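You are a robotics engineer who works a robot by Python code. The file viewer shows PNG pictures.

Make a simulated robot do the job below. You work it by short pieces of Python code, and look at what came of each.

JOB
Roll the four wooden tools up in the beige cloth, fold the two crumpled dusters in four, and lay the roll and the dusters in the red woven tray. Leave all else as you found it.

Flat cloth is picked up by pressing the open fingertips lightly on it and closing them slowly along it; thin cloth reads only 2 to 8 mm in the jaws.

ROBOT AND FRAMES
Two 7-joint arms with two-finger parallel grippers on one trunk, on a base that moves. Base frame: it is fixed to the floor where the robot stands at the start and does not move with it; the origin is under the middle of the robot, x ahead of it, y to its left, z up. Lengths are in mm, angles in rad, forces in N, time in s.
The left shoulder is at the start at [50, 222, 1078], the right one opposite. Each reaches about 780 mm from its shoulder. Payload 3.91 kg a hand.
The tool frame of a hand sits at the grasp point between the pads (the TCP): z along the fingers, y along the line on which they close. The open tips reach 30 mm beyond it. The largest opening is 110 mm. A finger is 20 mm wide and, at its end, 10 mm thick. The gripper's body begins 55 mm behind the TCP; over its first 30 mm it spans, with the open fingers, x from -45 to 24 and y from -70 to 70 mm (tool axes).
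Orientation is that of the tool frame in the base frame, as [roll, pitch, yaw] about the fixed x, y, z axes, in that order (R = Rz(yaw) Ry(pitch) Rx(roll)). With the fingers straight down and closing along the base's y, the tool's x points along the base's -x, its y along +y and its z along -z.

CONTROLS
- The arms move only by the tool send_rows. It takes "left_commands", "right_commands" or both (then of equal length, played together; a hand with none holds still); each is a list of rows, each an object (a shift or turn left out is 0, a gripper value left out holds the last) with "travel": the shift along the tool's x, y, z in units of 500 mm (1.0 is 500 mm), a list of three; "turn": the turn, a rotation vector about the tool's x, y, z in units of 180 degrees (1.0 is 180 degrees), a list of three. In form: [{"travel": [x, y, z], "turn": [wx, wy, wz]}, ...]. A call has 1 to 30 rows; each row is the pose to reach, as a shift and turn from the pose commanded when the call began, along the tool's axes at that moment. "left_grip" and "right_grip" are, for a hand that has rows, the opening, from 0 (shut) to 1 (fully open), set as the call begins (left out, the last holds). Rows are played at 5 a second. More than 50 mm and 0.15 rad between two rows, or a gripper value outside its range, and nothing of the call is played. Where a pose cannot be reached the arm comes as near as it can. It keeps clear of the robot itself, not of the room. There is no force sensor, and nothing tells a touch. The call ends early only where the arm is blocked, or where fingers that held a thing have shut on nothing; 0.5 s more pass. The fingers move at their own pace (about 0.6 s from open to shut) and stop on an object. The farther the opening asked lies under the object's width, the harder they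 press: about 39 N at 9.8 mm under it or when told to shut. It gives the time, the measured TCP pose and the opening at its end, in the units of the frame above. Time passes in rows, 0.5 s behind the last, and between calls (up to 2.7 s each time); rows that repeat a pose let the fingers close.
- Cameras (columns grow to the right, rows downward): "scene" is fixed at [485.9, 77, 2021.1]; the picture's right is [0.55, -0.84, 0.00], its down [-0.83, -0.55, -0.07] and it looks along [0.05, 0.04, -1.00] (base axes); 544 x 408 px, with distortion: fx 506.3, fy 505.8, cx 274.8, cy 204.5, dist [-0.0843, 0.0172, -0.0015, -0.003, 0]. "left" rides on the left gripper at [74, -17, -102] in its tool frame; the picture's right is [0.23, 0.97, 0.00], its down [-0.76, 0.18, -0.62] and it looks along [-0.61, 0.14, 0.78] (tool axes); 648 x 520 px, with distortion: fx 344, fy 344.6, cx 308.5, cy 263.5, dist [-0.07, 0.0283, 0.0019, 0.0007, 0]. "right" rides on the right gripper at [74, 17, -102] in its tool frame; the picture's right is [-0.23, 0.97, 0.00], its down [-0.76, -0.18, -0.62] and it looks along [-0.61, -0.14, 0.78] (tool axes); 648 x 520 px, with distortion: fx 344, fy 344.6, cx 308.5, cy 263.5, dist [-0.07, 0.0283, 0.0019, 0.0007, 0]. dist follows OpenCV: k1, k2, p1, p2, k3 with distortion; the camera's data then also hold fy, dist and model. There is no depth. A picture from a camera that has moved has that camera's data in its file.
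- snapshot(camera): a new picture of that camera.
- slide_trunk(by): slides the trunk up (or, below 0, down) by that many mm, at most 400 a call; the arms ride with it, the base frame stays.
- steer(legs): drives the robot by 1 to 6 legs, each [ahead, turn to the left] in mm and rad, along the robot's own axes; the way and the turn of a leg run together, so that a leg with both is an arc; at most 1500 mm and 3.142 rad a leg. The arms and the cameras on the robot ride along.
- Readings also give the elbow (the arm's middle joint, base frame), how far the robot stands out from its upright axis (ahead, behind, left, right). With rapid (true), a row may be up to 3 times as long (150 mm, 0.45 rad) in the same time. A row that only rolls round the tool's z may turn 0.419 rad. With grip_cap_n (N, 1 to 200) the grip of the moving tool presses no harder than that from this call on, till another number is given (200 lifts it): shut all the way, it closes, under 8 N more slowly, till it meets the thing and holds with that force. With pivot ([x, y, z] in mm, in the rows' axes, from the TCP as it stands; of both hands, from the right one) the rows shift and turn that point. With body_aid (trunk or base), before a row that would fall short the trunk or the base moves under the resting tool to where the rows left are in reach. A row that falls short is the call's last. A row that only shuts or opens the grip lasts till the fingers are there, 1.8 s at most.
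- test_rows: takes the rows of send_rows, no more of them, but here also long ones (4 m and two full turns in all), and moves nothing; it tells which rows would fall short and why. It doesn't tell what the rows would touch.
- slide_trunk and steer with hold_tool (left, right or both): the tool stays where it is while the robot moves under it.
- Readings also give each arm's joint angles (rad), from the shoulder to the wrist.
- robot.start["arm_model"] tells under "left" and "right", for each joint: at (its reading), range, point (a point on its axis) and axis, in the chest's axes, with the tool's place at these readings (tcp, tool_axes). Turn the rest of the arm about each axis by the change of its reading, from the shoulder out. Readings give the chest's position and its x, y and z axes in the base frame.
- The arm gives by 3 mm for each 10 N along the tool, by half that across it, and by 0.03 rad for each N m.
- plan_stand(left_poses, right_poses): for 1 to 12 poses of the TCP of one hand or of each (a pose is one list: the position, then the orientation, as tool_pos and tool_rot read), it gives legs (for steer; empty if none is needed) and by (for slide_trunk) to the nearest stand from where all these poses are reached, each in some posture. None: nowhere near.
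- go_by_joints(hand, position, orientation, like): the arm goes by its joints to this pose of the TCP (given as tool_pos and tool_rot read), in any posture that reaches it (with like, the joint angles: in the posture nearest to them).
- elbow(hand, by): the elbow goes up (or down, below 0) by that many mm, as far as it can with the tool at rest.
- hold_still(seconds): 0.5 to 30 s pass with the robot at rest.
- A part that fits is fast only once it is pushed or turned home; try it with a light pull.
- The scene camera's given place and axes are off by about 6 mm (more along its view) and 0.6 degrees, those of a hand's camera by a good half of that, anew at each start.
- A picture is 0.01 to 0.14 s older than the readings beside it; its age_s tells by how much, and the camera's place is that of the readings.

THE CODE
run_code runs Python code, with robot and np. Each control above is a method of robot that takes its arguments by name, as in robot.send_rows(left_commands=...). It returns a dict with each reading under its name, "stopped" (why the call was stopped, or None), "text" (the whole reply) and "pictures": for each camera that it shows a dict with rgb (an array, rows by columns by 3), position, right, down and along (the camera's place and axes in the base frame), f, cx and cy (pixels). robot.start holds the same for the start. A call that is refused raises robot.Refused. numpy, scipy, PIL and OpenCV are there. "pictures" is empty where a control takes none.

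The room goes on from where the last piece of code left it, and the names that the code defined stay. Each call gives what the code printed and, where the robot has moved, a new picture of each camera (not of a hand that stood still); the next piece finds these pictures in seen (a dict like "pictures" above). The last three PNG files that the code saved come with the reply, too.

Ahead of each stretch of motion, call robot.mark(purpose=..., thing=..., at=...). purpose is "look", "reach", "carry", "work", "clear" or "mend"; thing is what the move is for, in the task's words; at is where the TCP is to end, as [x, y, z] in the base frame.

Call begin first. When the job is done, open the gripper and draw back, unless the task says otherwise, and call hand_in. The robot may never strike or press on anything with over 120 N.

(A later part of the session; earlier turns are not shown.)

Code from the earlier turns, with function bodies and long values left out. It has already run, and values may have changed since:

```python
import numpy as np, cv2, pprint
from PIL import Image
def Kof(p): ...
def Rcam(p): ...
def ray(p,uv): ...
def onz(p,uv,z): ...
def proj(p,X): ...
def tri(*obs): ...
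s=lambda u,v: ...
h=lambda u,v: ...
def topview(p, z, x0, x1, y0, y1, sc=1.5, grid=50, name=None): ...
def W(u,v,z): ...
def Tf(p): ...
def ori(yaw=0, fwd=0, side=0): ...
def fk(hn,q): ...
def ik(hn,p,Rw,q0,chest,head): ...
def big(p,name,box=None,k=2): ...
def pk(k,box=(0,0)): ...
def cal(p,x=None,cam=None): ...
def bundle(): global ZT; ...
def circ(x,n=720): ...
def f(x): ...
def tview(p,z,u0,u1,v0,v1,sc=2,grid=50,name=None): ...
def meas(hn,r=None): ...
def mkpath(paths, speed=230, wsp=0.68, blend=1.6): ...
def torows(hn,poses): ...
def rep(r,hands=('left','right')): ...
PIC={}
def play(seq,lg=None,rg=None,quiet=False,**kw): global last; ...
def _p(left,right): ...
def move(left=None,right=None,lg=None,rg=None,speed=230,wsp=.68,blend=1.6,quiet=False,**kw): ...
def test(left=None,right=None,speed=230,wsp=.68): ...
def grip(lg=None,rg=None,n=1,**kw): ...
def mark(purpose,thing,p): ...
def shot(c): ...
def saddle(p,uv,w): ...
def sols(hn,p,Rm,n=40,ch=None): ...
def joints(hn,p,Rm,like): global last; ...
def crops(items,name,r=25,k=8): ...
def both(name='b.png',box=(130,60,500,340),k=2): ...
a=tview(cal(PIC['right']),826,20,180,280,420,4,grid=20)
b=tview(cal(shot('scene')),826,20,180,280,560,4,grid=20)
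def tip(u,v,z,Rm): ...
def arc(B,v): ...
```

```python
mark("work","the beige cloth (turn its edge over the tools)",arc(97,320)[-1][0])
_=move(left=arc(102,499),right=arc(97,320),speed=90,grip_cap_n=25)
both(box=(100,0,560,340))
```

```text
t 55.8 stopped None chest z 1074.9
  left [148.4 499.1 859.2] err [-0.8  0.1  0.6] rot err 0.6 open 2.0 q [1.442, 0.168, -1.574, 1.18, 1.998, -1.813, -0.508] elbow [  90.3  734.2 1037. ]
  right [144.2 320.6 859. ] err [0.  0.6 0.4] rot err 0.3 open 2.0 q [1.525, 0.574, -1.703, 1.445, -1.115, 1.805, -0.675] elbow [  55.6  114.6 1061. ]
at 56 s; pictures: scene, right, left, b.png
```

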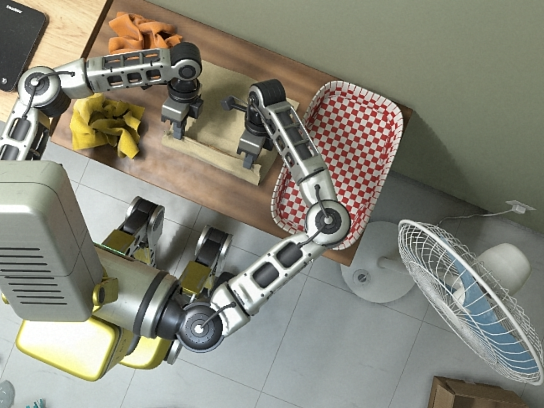

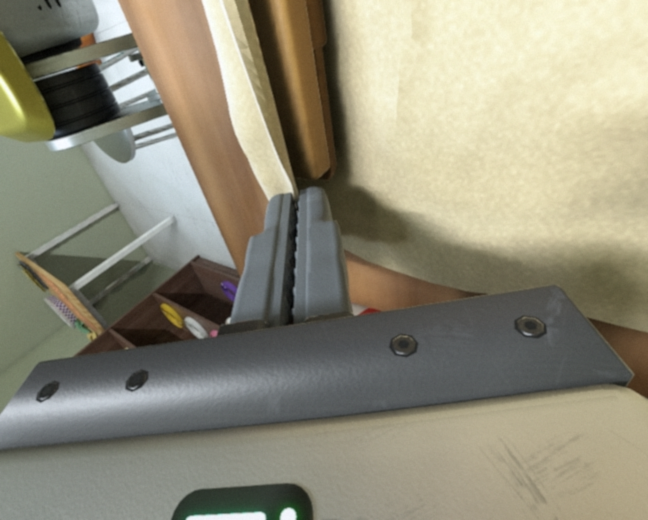

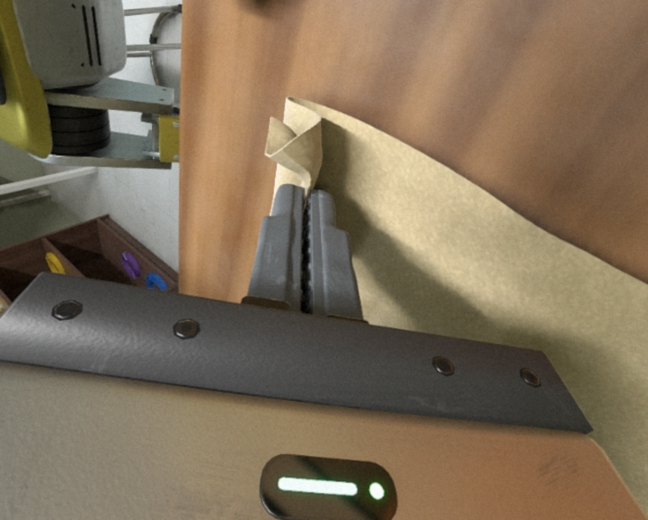

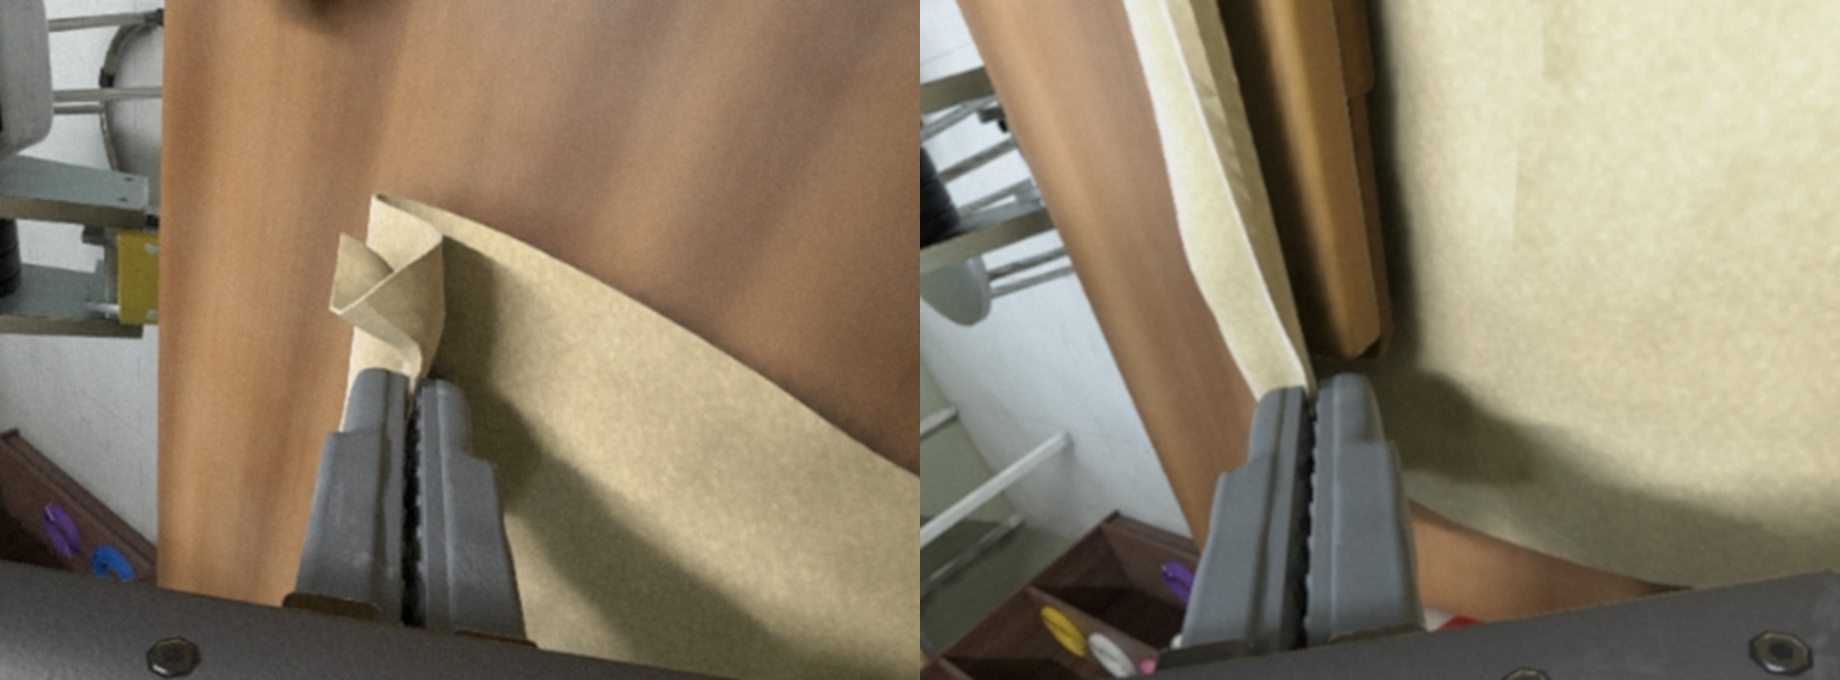

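```python
Rr=cal(PIC['right'])
for q,z in [((335,170),803),((327,45),803),((325,170),814),((305,178),825),((262,10),825),((243,20),828),((215,20),830)]: print(q,Tf(onz(Rr,q,z)))
print(Tf(onz(cal(PIC['left']),(288,97),803)))
b=tview(cal(shot('scene')),820,20,380,240,580,3.5,grid=20,name='top.png')
```

```text
(335, 170) [125. 323. 803.]
(327, 45) [132.7 375.4 803. ]
(325, 170) [127.7 328.6 814. ]
(305, 178) [124.7 330.  825. ]
(262, 10) [124.7 391.5 825. ]
(243, 20) [117.9 390.4 828. ]
(215, 20) [106.6 392.7 830. ]
[ 88.5 531.1 803. ]
at 56 s; pictures: top.png
```

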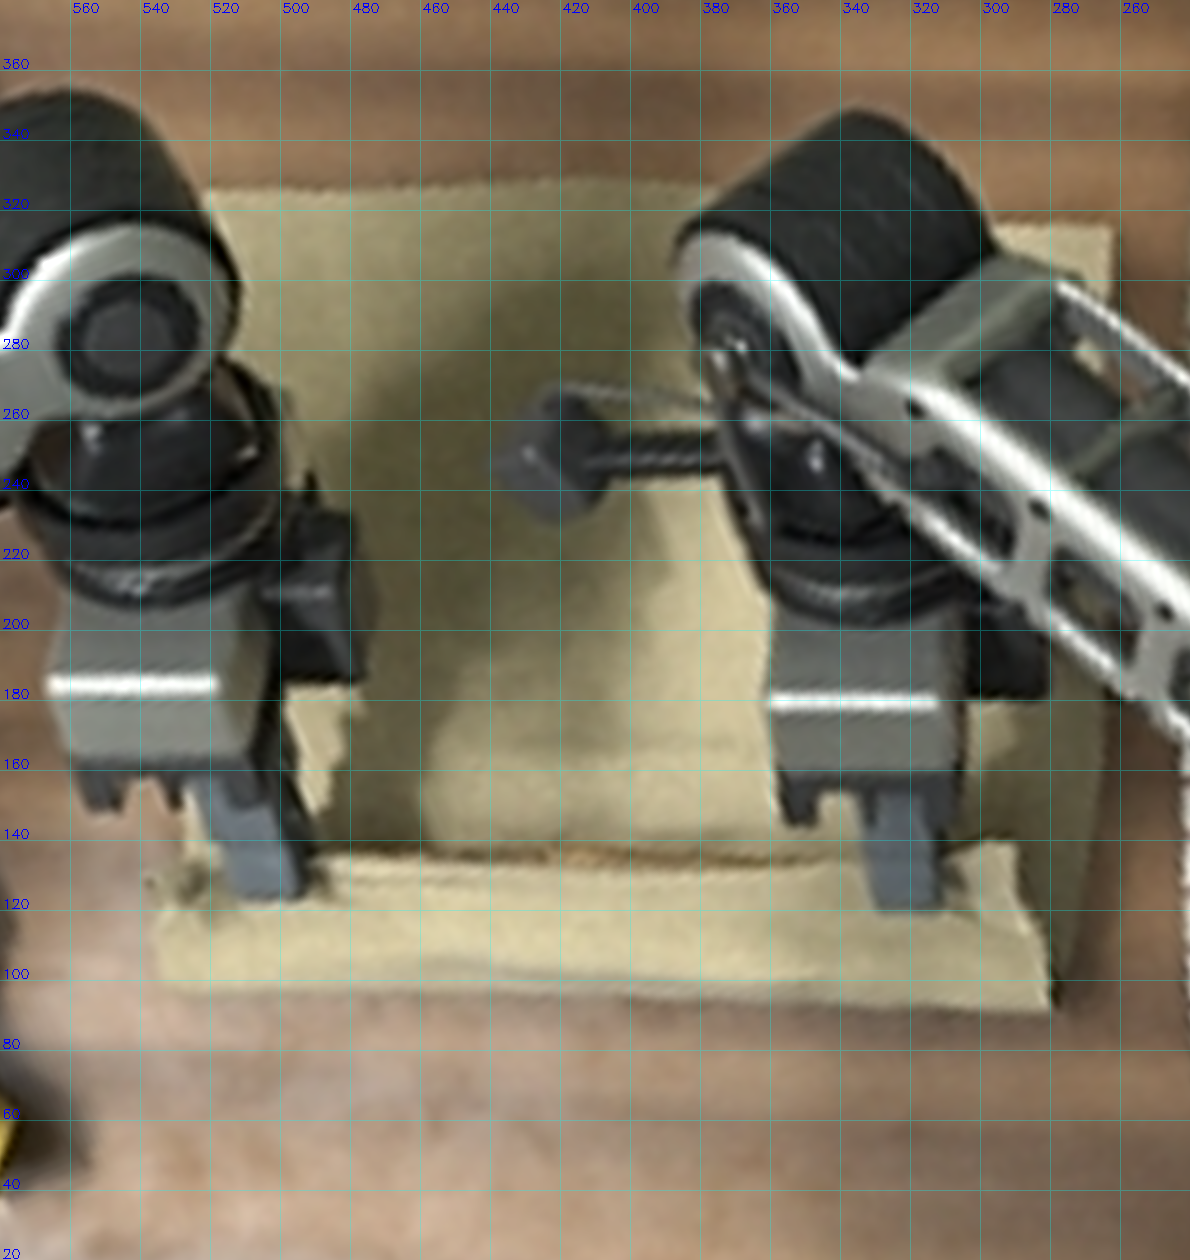

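```python
o=ori(-90,-38)
mark("work","the beige cloth (turn its edge over the tools)",tip(139,320,828,o)[0])
_=move(left=[tip(143,499,828,o)],right=[tip(139,320,828,o)],speed=60,quiet=True)
mark("clear","the beige cloth's edge",tip(170,320,835,o)[0])
_=move(left=[tip(146,499,829,o),tip(174,499,829,o)],right=[tip(142,320,829,o),tip(170,320,829,o)],lg=16,rg=16,speed=[8,60])
both(box=(100,0,560,340))
```

```text
t 58.7 stopped None chest z 1078.3
  left [192.3 498.6 853. ] err [-0.1 -0.4  0.4] rot err 0.4 open 16.0 q [1.431, -0.007, -1.59, 0.754, 1.963, -1.936, -0.745] elbow [  90.5  682.2 1037. ]
  right [188.3 319.3 852.5] err [-0.2 -0.7 -0.1] rot err 0.2 open 16.0 q [1.543, 0.419, -1.801, 1.112, -1.065, 1.859, -0.873] elbow [  74.9  156.7 1066. ]
at 59 s; pictures: scene, right, left, b.png
```

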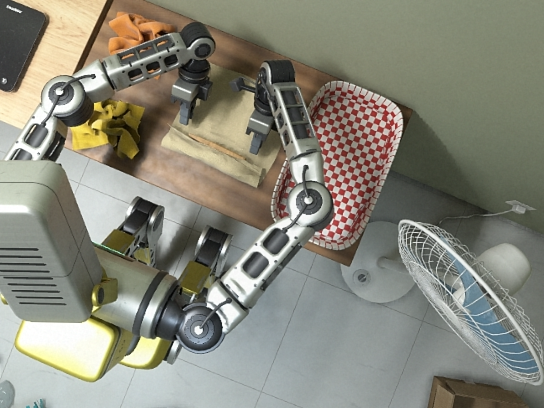

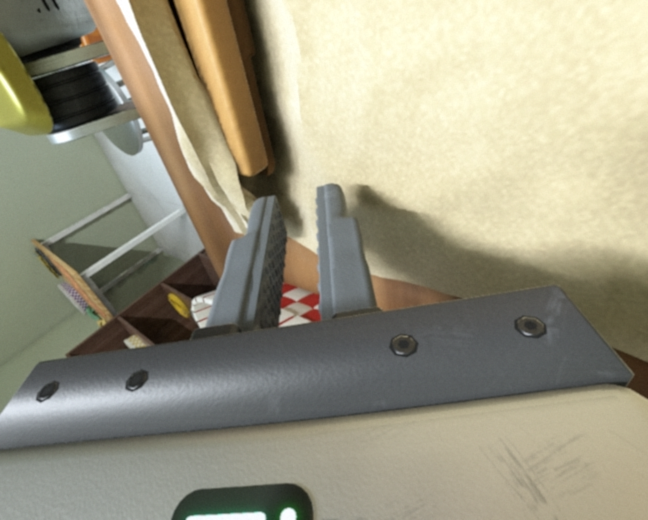

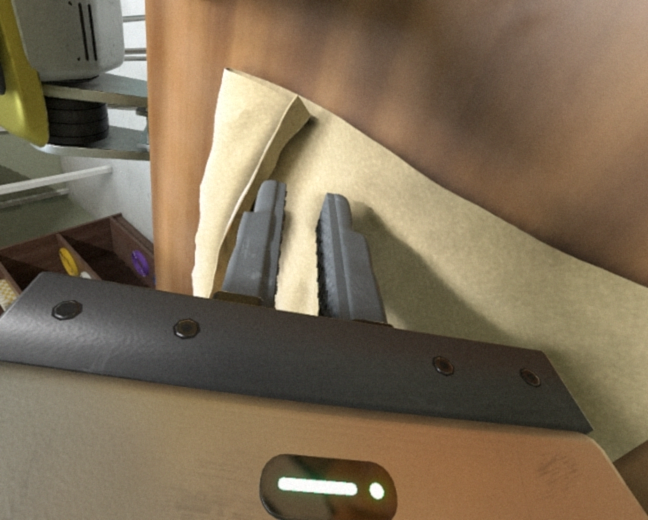

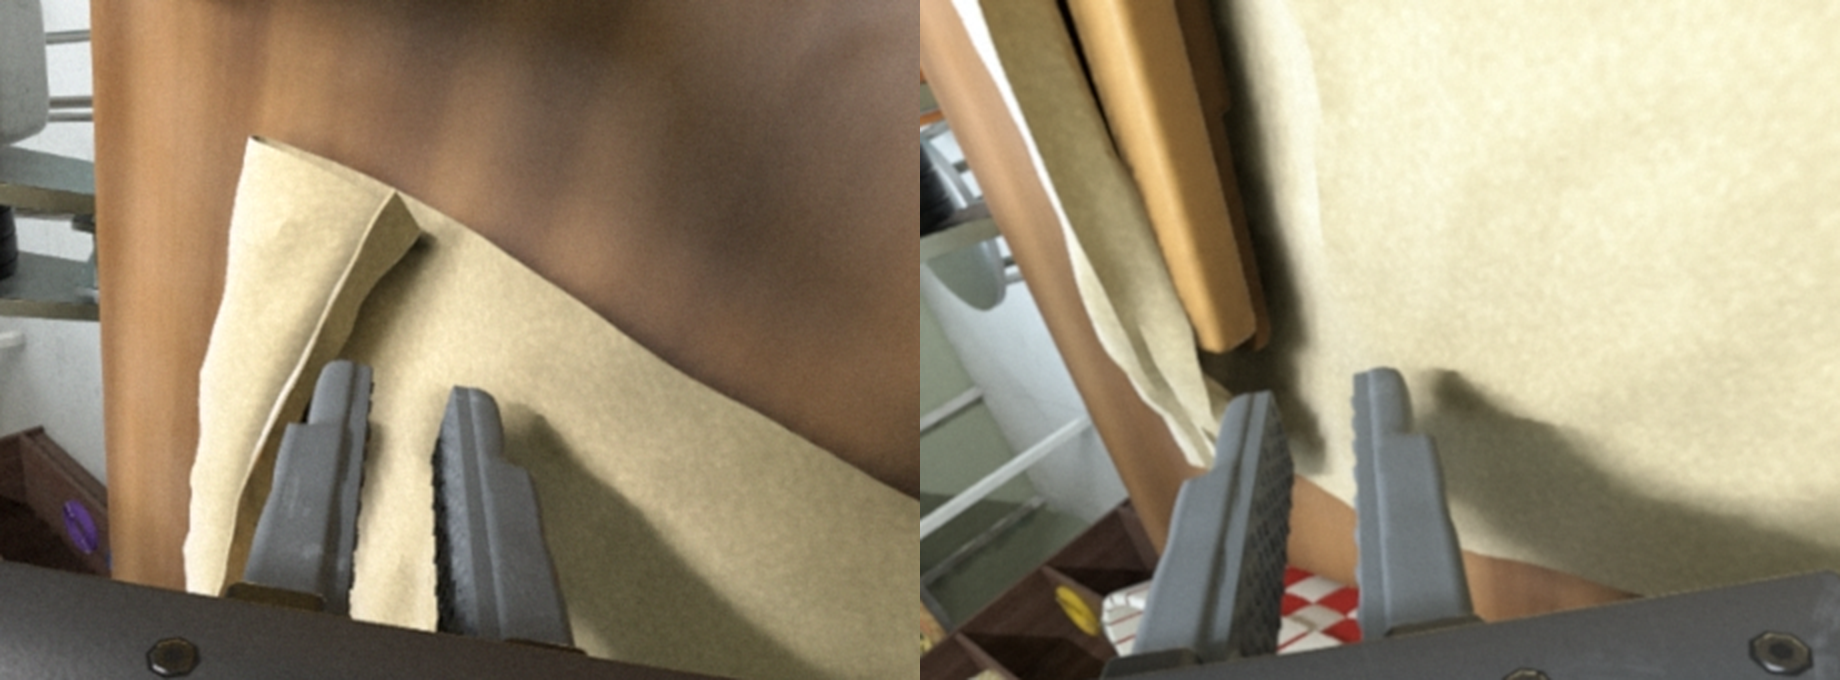

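```python
b=tview(cal(shot('scene')),822,50,220,250,570,5,grid=20,name='top.png')
big(PIC['right'],'r.png',(100,0,340,260),5)
big(PIC['left'],'l.png',(160,40,380,320),5)
```

```text
at 59 s; pictures: top.png, r.png, l.png
```

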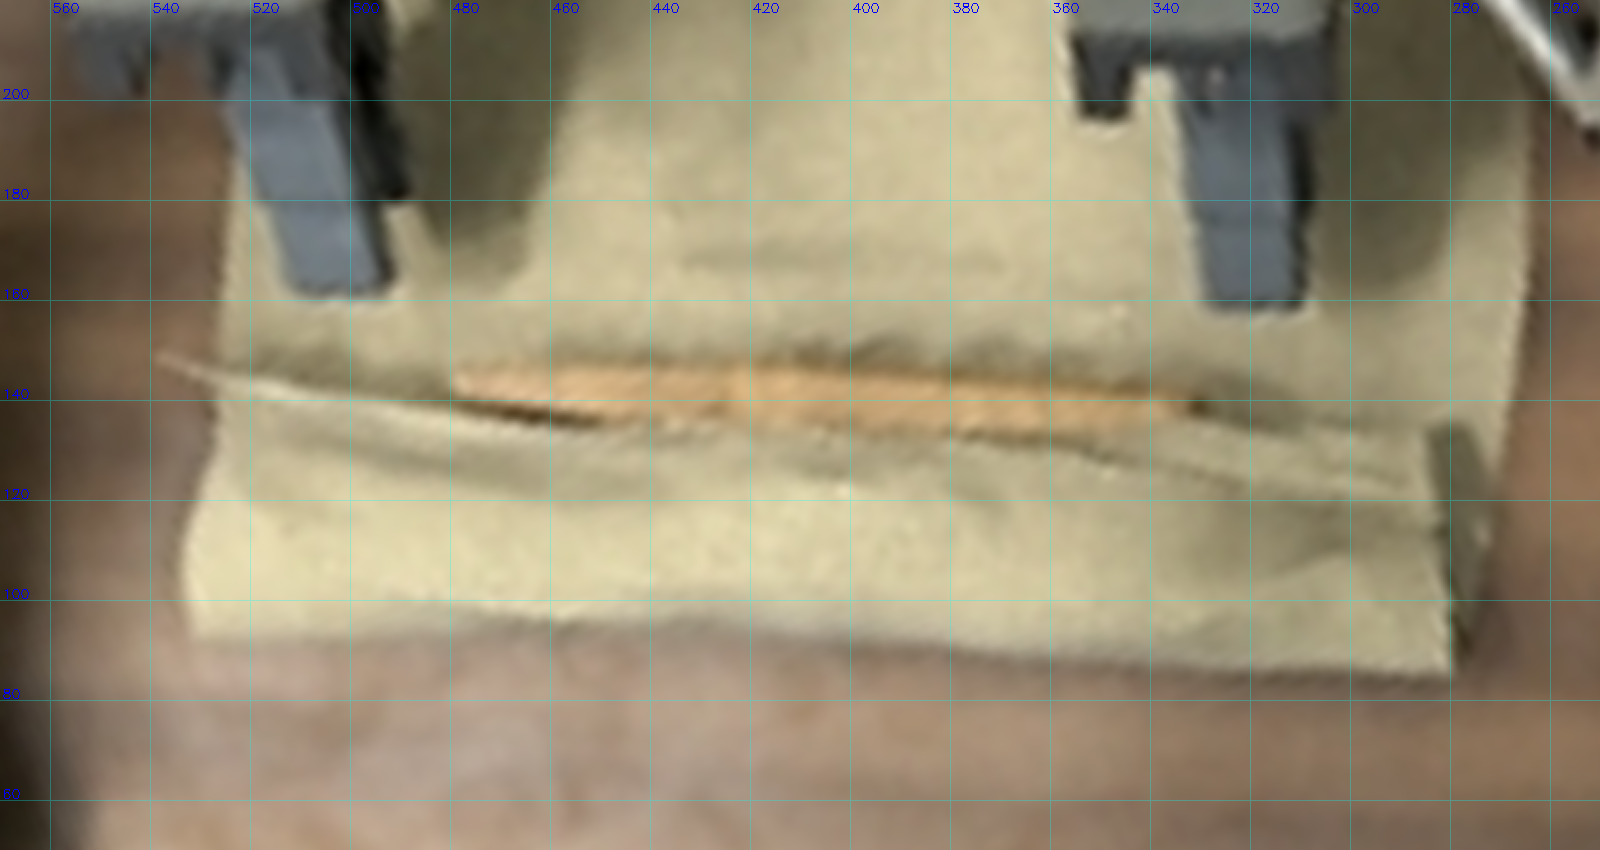

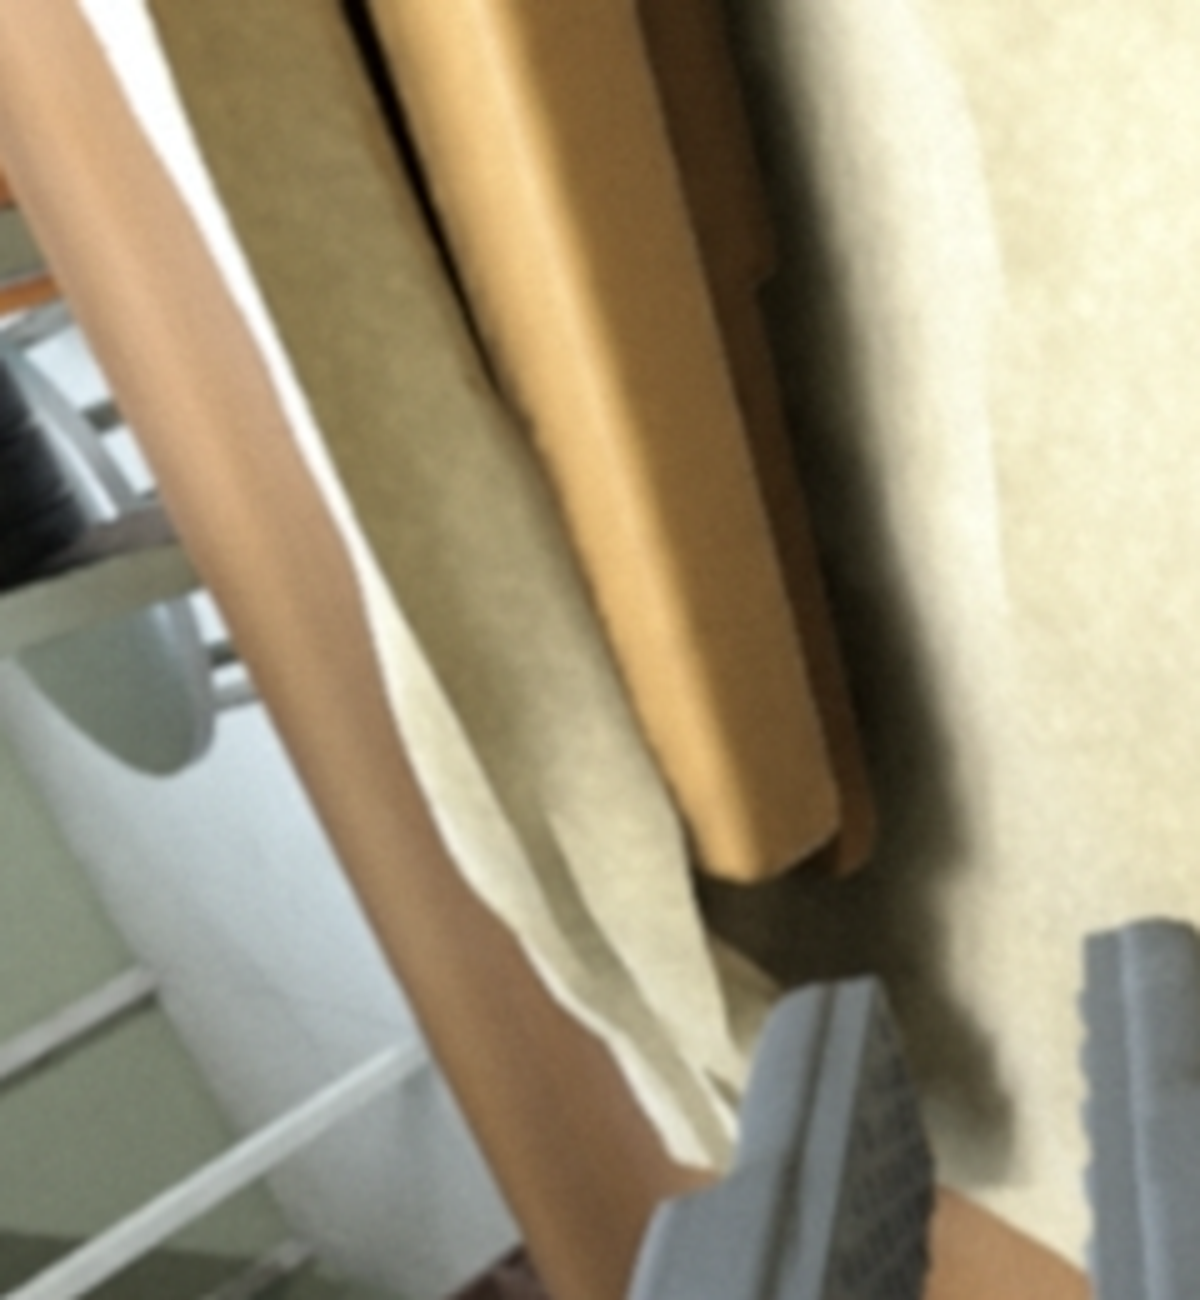

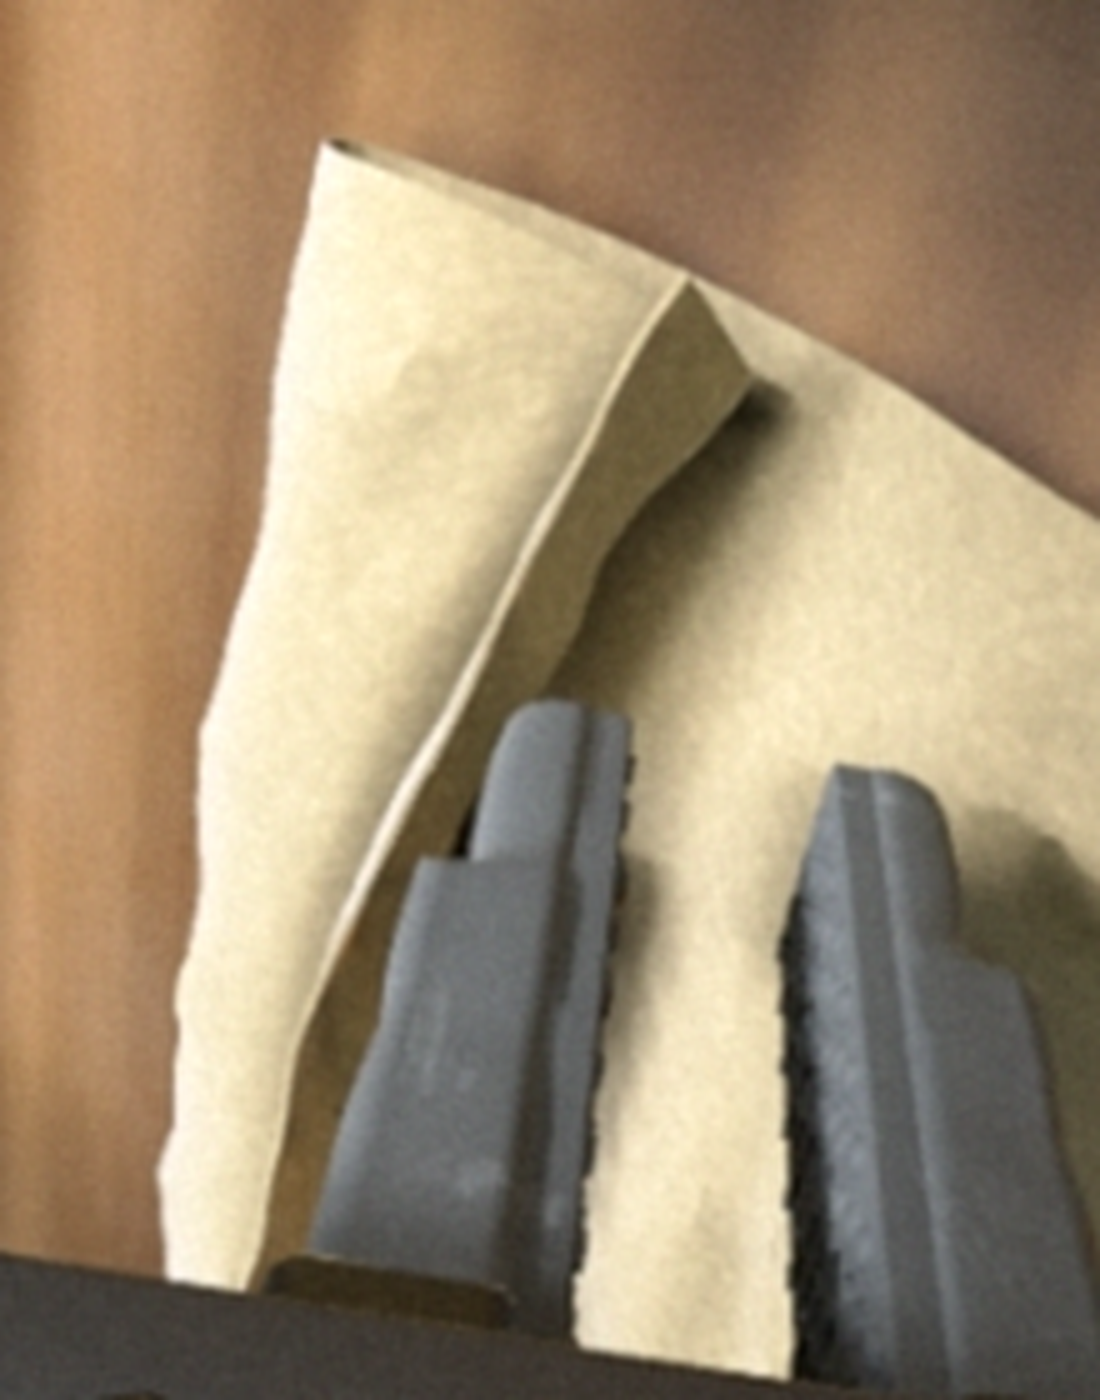

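```python
Sx=cal(PIC['scene']);Lx=cal(PIC['left']);Rx=cal(PIC['right'])
sp=lambda u,v,z=822:tuple(proj(Sx,W(u,v,z))[0])
l5=pk(5,(160,40));r5=pk(5,(100,0))
print('corner',[Tf(tri((Sx,sp(149,539)),(Lx,l5(687,275)))[0]),tri((Sx,sp(149,539)),(Lx,l5(687,275)))[1]])
for nm,p,qs in(('L',Lx,[l5(600,410),l5(520,570),l5(430,760),l5(340,930),l5(290,1080),l5(255,1270)]),('R',Rx,[r5(150,0),r5(260,330),r5(350,540),r5(450,740),r5(580,950),r5(700,1120)])):
    for q in qs: print(nm,[Tf(onz(p,q,z)) for z in(825,835,845)])
big(PIC['scene'],'s.png',(150,110,280,200),12)
```

```text
corner [array([149.4, 539.5, 819.4]), [0.3, 0.3]]
L [array([147.5, 527.6, 825. ]), array([155.6, 531.3, 835. ]), array([163.7, 535. , 845. ])]
L [array([141.5, 510.5, 825. ]), array([150.1, 515.6, 835. ]), array([158.7, 520.8, 845. ])]
L [array([133.5, 486.6, 825. ]), array([142.8, 493.8, 835. ]), array([152.1, 500.9, 845. ])]
L [array([123.3, 459.7, 825. ]), array([133.4, 469.1, 835. ]), array([143.5, 478.5, 845. ])]
L [array([117.2, 433.7, 825. ]), array([127.9, 445.3, 835. ]), array([138.5, 456.9, 845. ])]
L [array([113.5, 397.5, 825. ]), array([124.4, 412.1, 835. ]), array([135.4, 426.8, 845. ])]
R [array([ 99.4, 406.9, 825. ]), array([117., 405., 835.]), array([134.7, 403.2, 845. ])]
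R [array([ 93.9, 382.2, 825. ]), array([112.2, 383. , 835. ]), array([130.4, 383.8, 845. ])]
R [array([ 93.6, 362.9, 825. ]), array([111.9, 365.7, 835. ]), array([130.2, 368.6, 845. ])]
R [array([ 96., 342., 825.]), array([114.1, 347.1, 835. ]), array([132.1, 352.2, 845. ])]
R [array([103.9, 318.1, 825. ]), array([121.1, 325.7, 835. ]), array([138.3, 333.4, 845. ])]
R [array([113.7, 297.6, 825. ]), array([129.9, 307.5, 835. ]), array([146. , 317.3, 845. ])]
at 59 s; pictures: s.png
```

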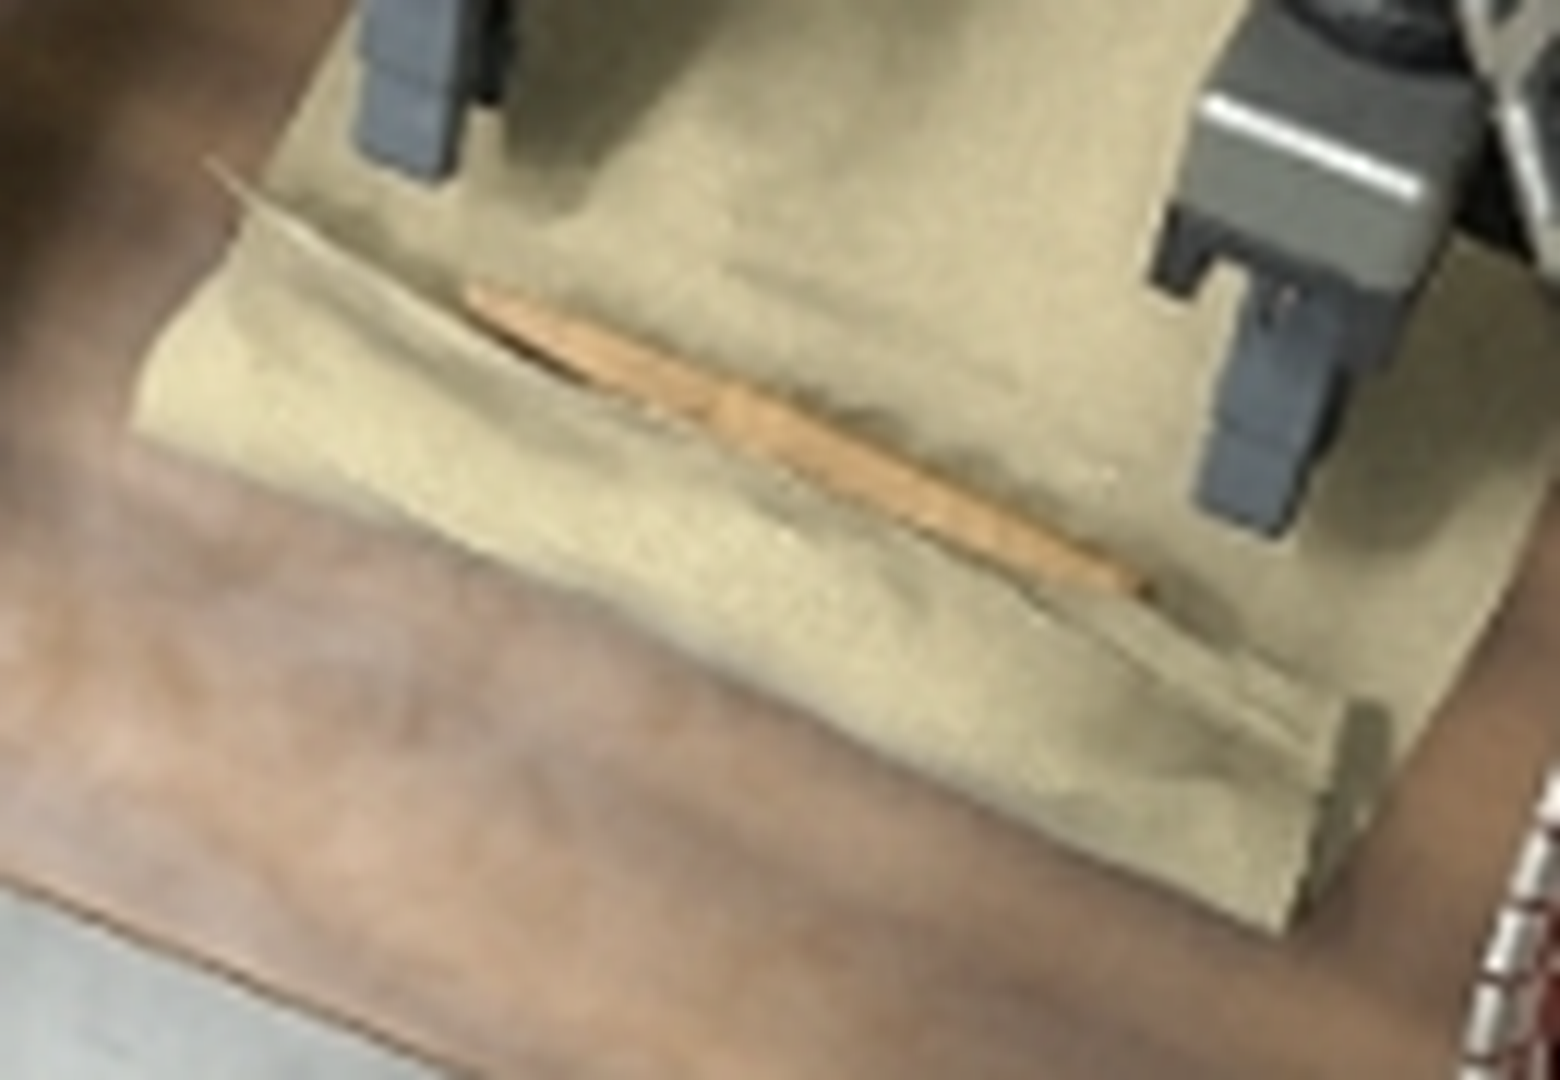

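```python
o=ori(-90,0)
pl=[tip(230,495,850,ori(-90,-20)),tip(315,487,840,o)];pr=[tip(226,316,850,ori(-90,-20)),tip(308,312,840,o)]
r=test(left=pl+[tip(315,487,800,o)],right=pr+[tip(308,312,800,o)])
if r['every row is in reach']:
    mark("reach","the beige cloth's far edge",pr[-1][0])
    _=move(left=pl,right=pr,lg=25,rg=25)
    a=tview(cal(shot('right')),801.5,260,380,240,400,4,grid=20);b=tview(cal(shot('left')),801.5,260,380,410,570,4,grid=20)
    Image.fromarray(np.hstack([b,a])).save('top.png')
    b=tview(cal(shot('scene')),822,50,220,250,570,4,grid=20,name='s.png')
```

```text
8 rows: every row is in reach
at 59 s; pictures: scene
```

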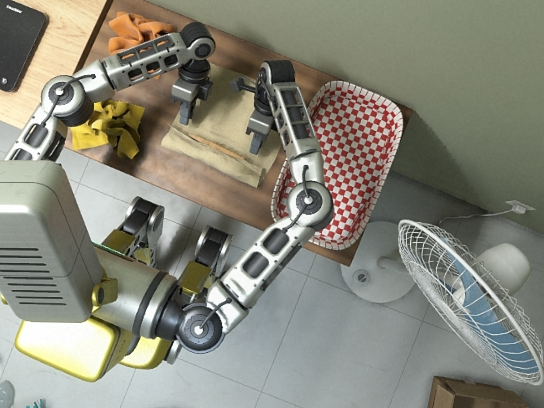

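```python
mark("reach","the beige cloth's far edge",pr[-1][0])
_=move(left=pl,right=pr,lg=25,rg=25)
a=tview(cal(shot('right')),801.5,260,380,240,400,4,grid=20);b=tview(cal(shot('left')),801.5,260,380,410,570,4,grid=20)
Image.fromarray(np.hstack([b,a])).save('top.png')
b=tview(cal(shot('scene')),822,50,220,250,570,4,grid=20,name='s.png')
```

```text
t 60.5 stopped None chest z 1076.9
  left [315.1 486.4 870.7] err [ 0.1 -0.6  0.7] rot err 0.3 open 25.0 q [1.574, -0.051, -1.663, 0.705, 1.648, -1.513, -0.82] elbow [  92.1  669.6 1076. ]
  right [308.5 311.8 870.1] err [ 0.5 -0.2  0.1] rot err 0.3 open 25.0 q [1.648, 0.443, -1.778, 1.127, -1.428, 1.443, -0.904] elbow [  72.6  150.  1094. ]
at 61 s; pictures: scene, right, left, top.png, s.png
```

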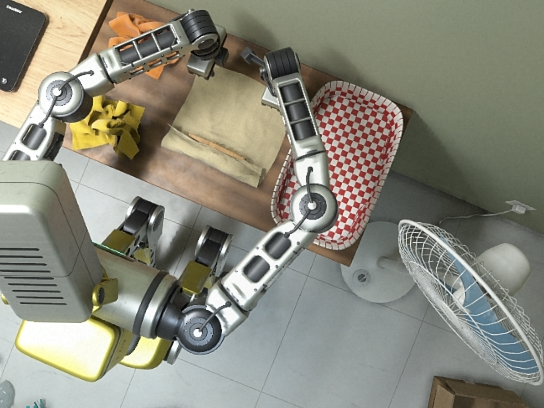

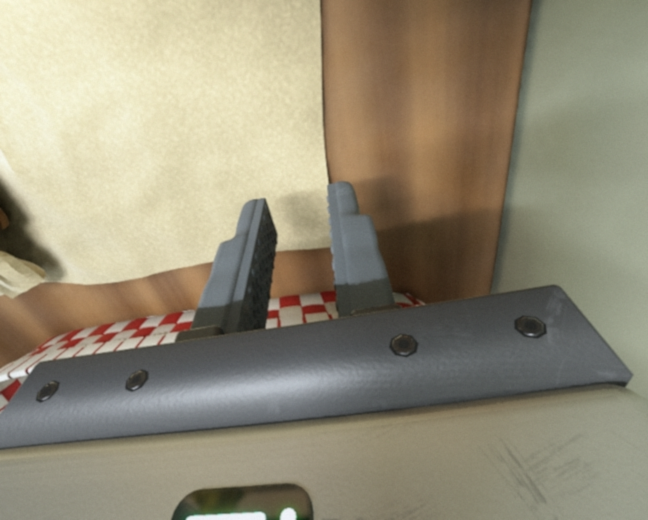

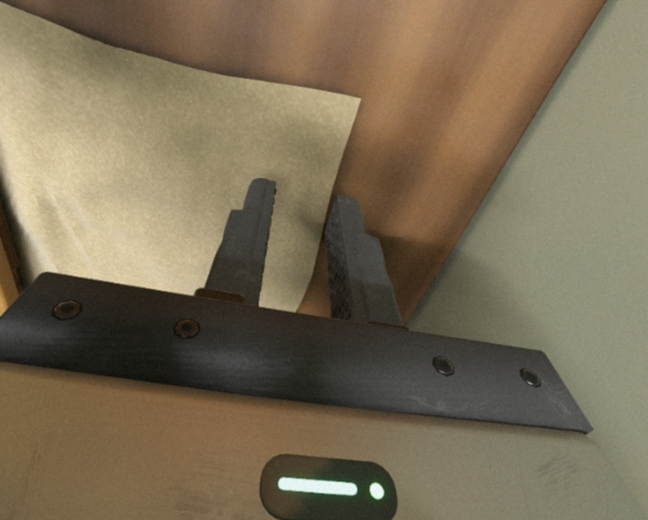

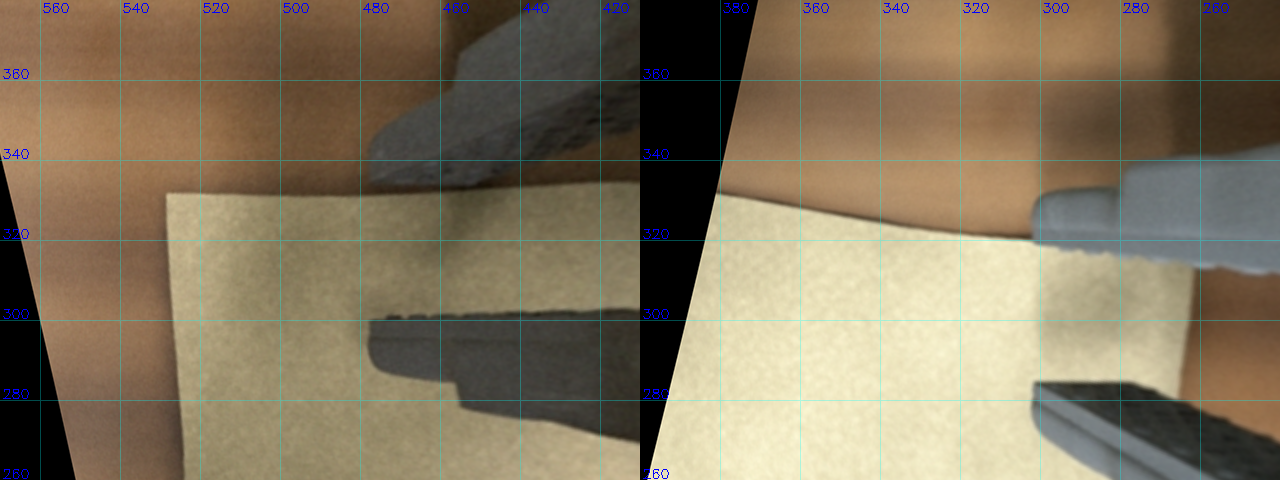

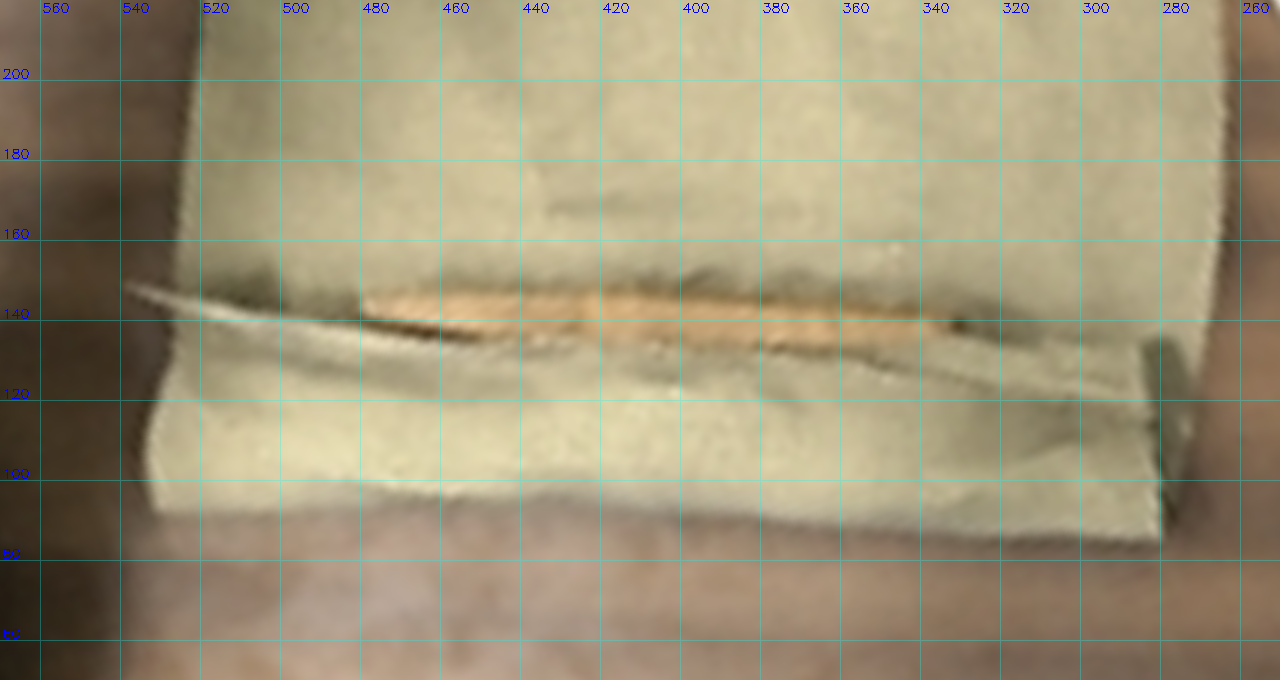

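```python
o=ori(-90,0)
mark("reach","the beige cloth's far edge",W(305,312,830))
_=move(left=[tip(314.5,487,812,o),tip(314.5,487,800,o)],right=[tip(305,312,812,o),tip(305,312,800,o)],speed=[120,40])
_=grip(lg=0,rg=0,grip_cap_n=7)
both(box=(100,0,560,340))
b=tview(cal(shot('scene')),822,50,220,250,570,4,grid=20,name='s.png')
```

```text
t 61.9 stopped None chest z 1077.0
  left [314.2 486.2 831.8] err [-0.3 -0.8  1.8] rot err 0.3 open 25.0 q [1.501, -0.061, -1.674, 0.682, 1.606, -1.454, -0.829] elbow [  91.6  666.7 1054. ]
  right [305.1 311.7 831. ] err [ 0.1 -0.3  1. ] rot err 0.2 open 25.0 q [1.58, 0.443, -1.796, 1.131, -1.463, 1.374, -0.897] elbow [  72.6  150.  1075. ]
t 64.2 stopped None chest z 1076.9
  left [314.1 485.7 831.9] err [-0.4 -1.3  1.9] rot err 0.4 open 1.9 q [1.501, -0.059, -1.672, 0.688, 1.604, -1.452, -0.826] elbow [  91.6  666.7 1054. ]
  right [304.7 311.8 831. ] err [-0.3 -0.2  1. ] rot err 0.3 open 2.0 q [1.58, 0.443, -1.796, 1.133, -1.463, 1.375, -0.897] elbow [  72.6  150.  1075. ]
at 64 s; pictures: scene, right, left, b.png, s.png
```

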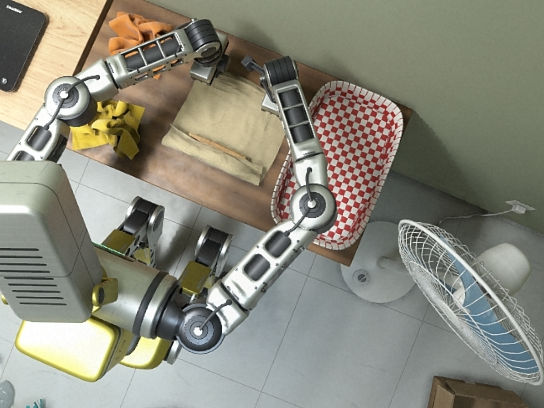

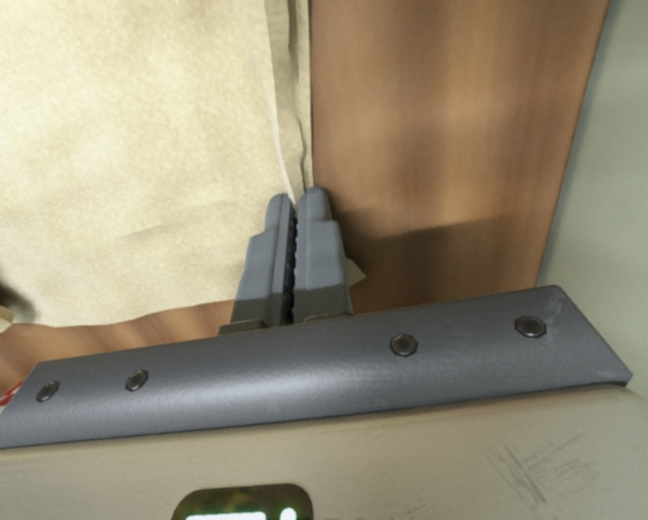

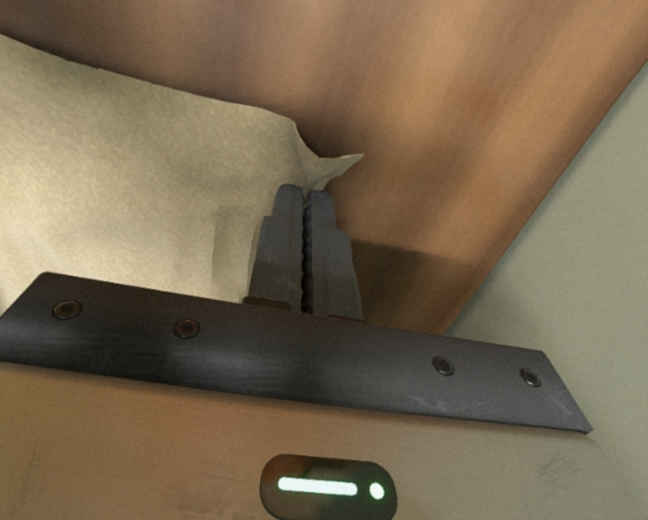

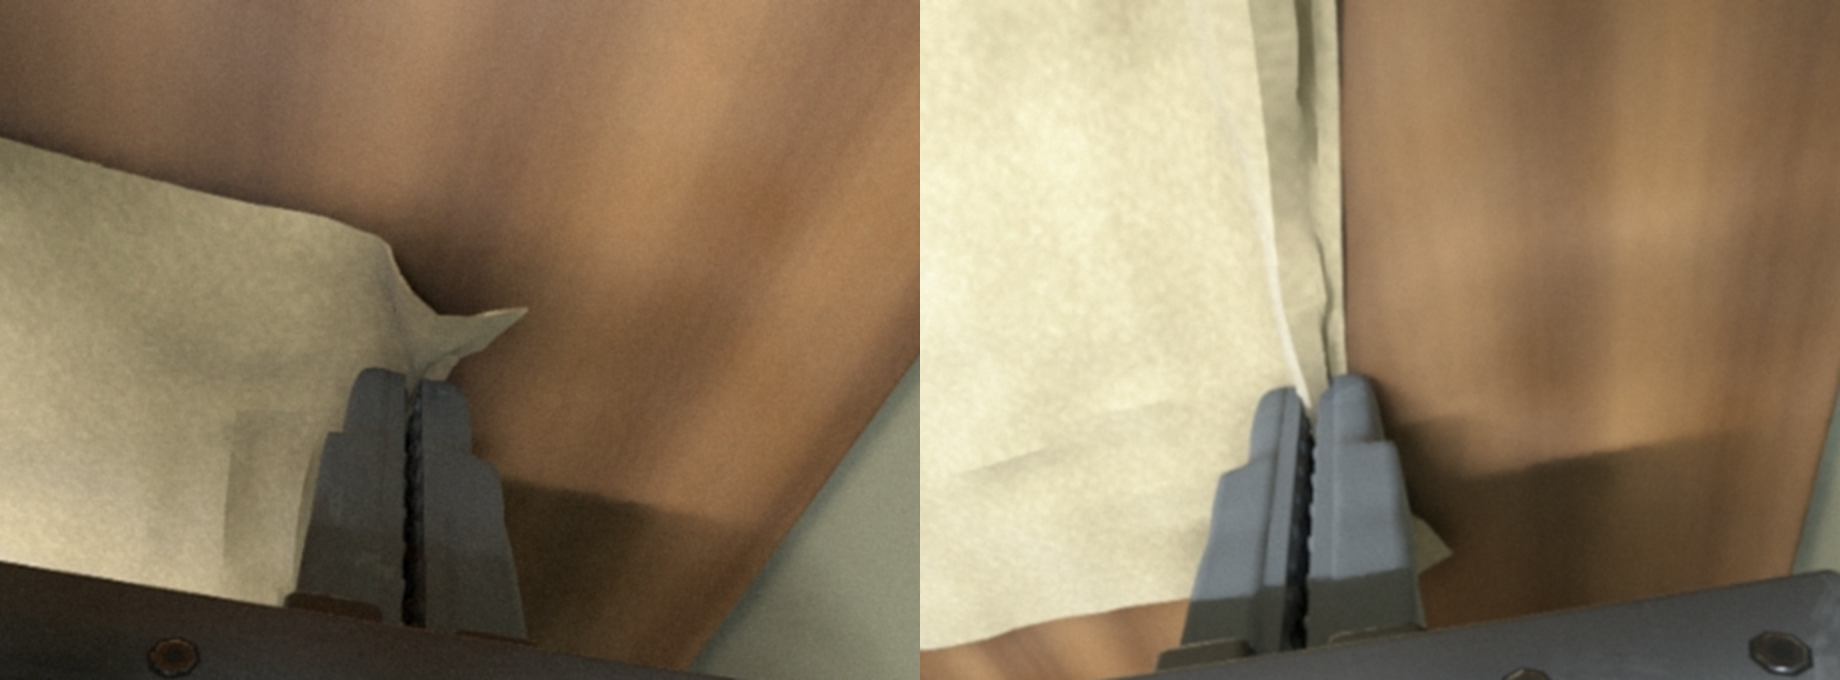

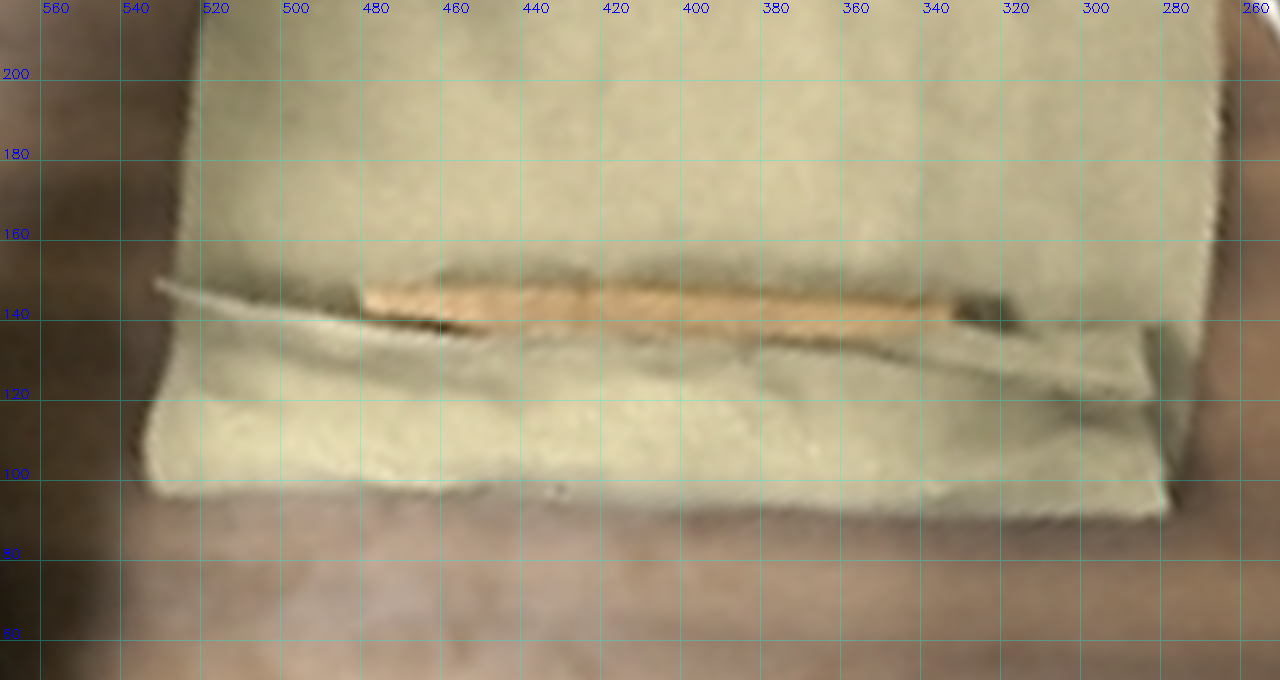

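```python
def drape(du,v): return [tip(u+du,v+dv,z,ori(-90,f)) for u,dv,z,f in [(295,0,835,0),(255,2,875,0),(195,4,895,0),(125,7,890,-4),(62,8,858,-9),(26,8,820,-12)]]
pl,pr=drape(5,486),drape(0,312)
r=test(left=pl,right=pr,speed=150)
if 'every row is in reach' in r['text']:
    mark("work","the beige cloth (wind it over the tools)",pr[-1][0])
    _=move(left=pl,right=pr,speed=[120,150,170,170,130,70],grip_cap_n=25)
    both(box=(100,0,560,340))
    b=tview(cal(shot('scene')),822,-20,220,250,570,4,grid=20,name='s.png')
```

```text
14 rows: every row is in reach
t 67.9 stopped None chest z 1077.7
  left [ 37.4 493.9 849.7] err [ 0.1 -0.1  0.4] rot err 0.3 open 1.7 q [1.573, 0.323, -1.717, 1.988, 1.721, -1.419, 0.065] elbow [  84.8  780.  1075. ]
  right [ 32.2 320.1 849.5] err [-0.   0.1  0.2] rot err 0.3 open 1.7 q [1.7, 0.859, -1.88, 2.264, -1.435, 1.396, -0.211] elbow [   3.    47.3 1099. ]
at 68 s; pictures: scene, right, left, b.png, s.png
```

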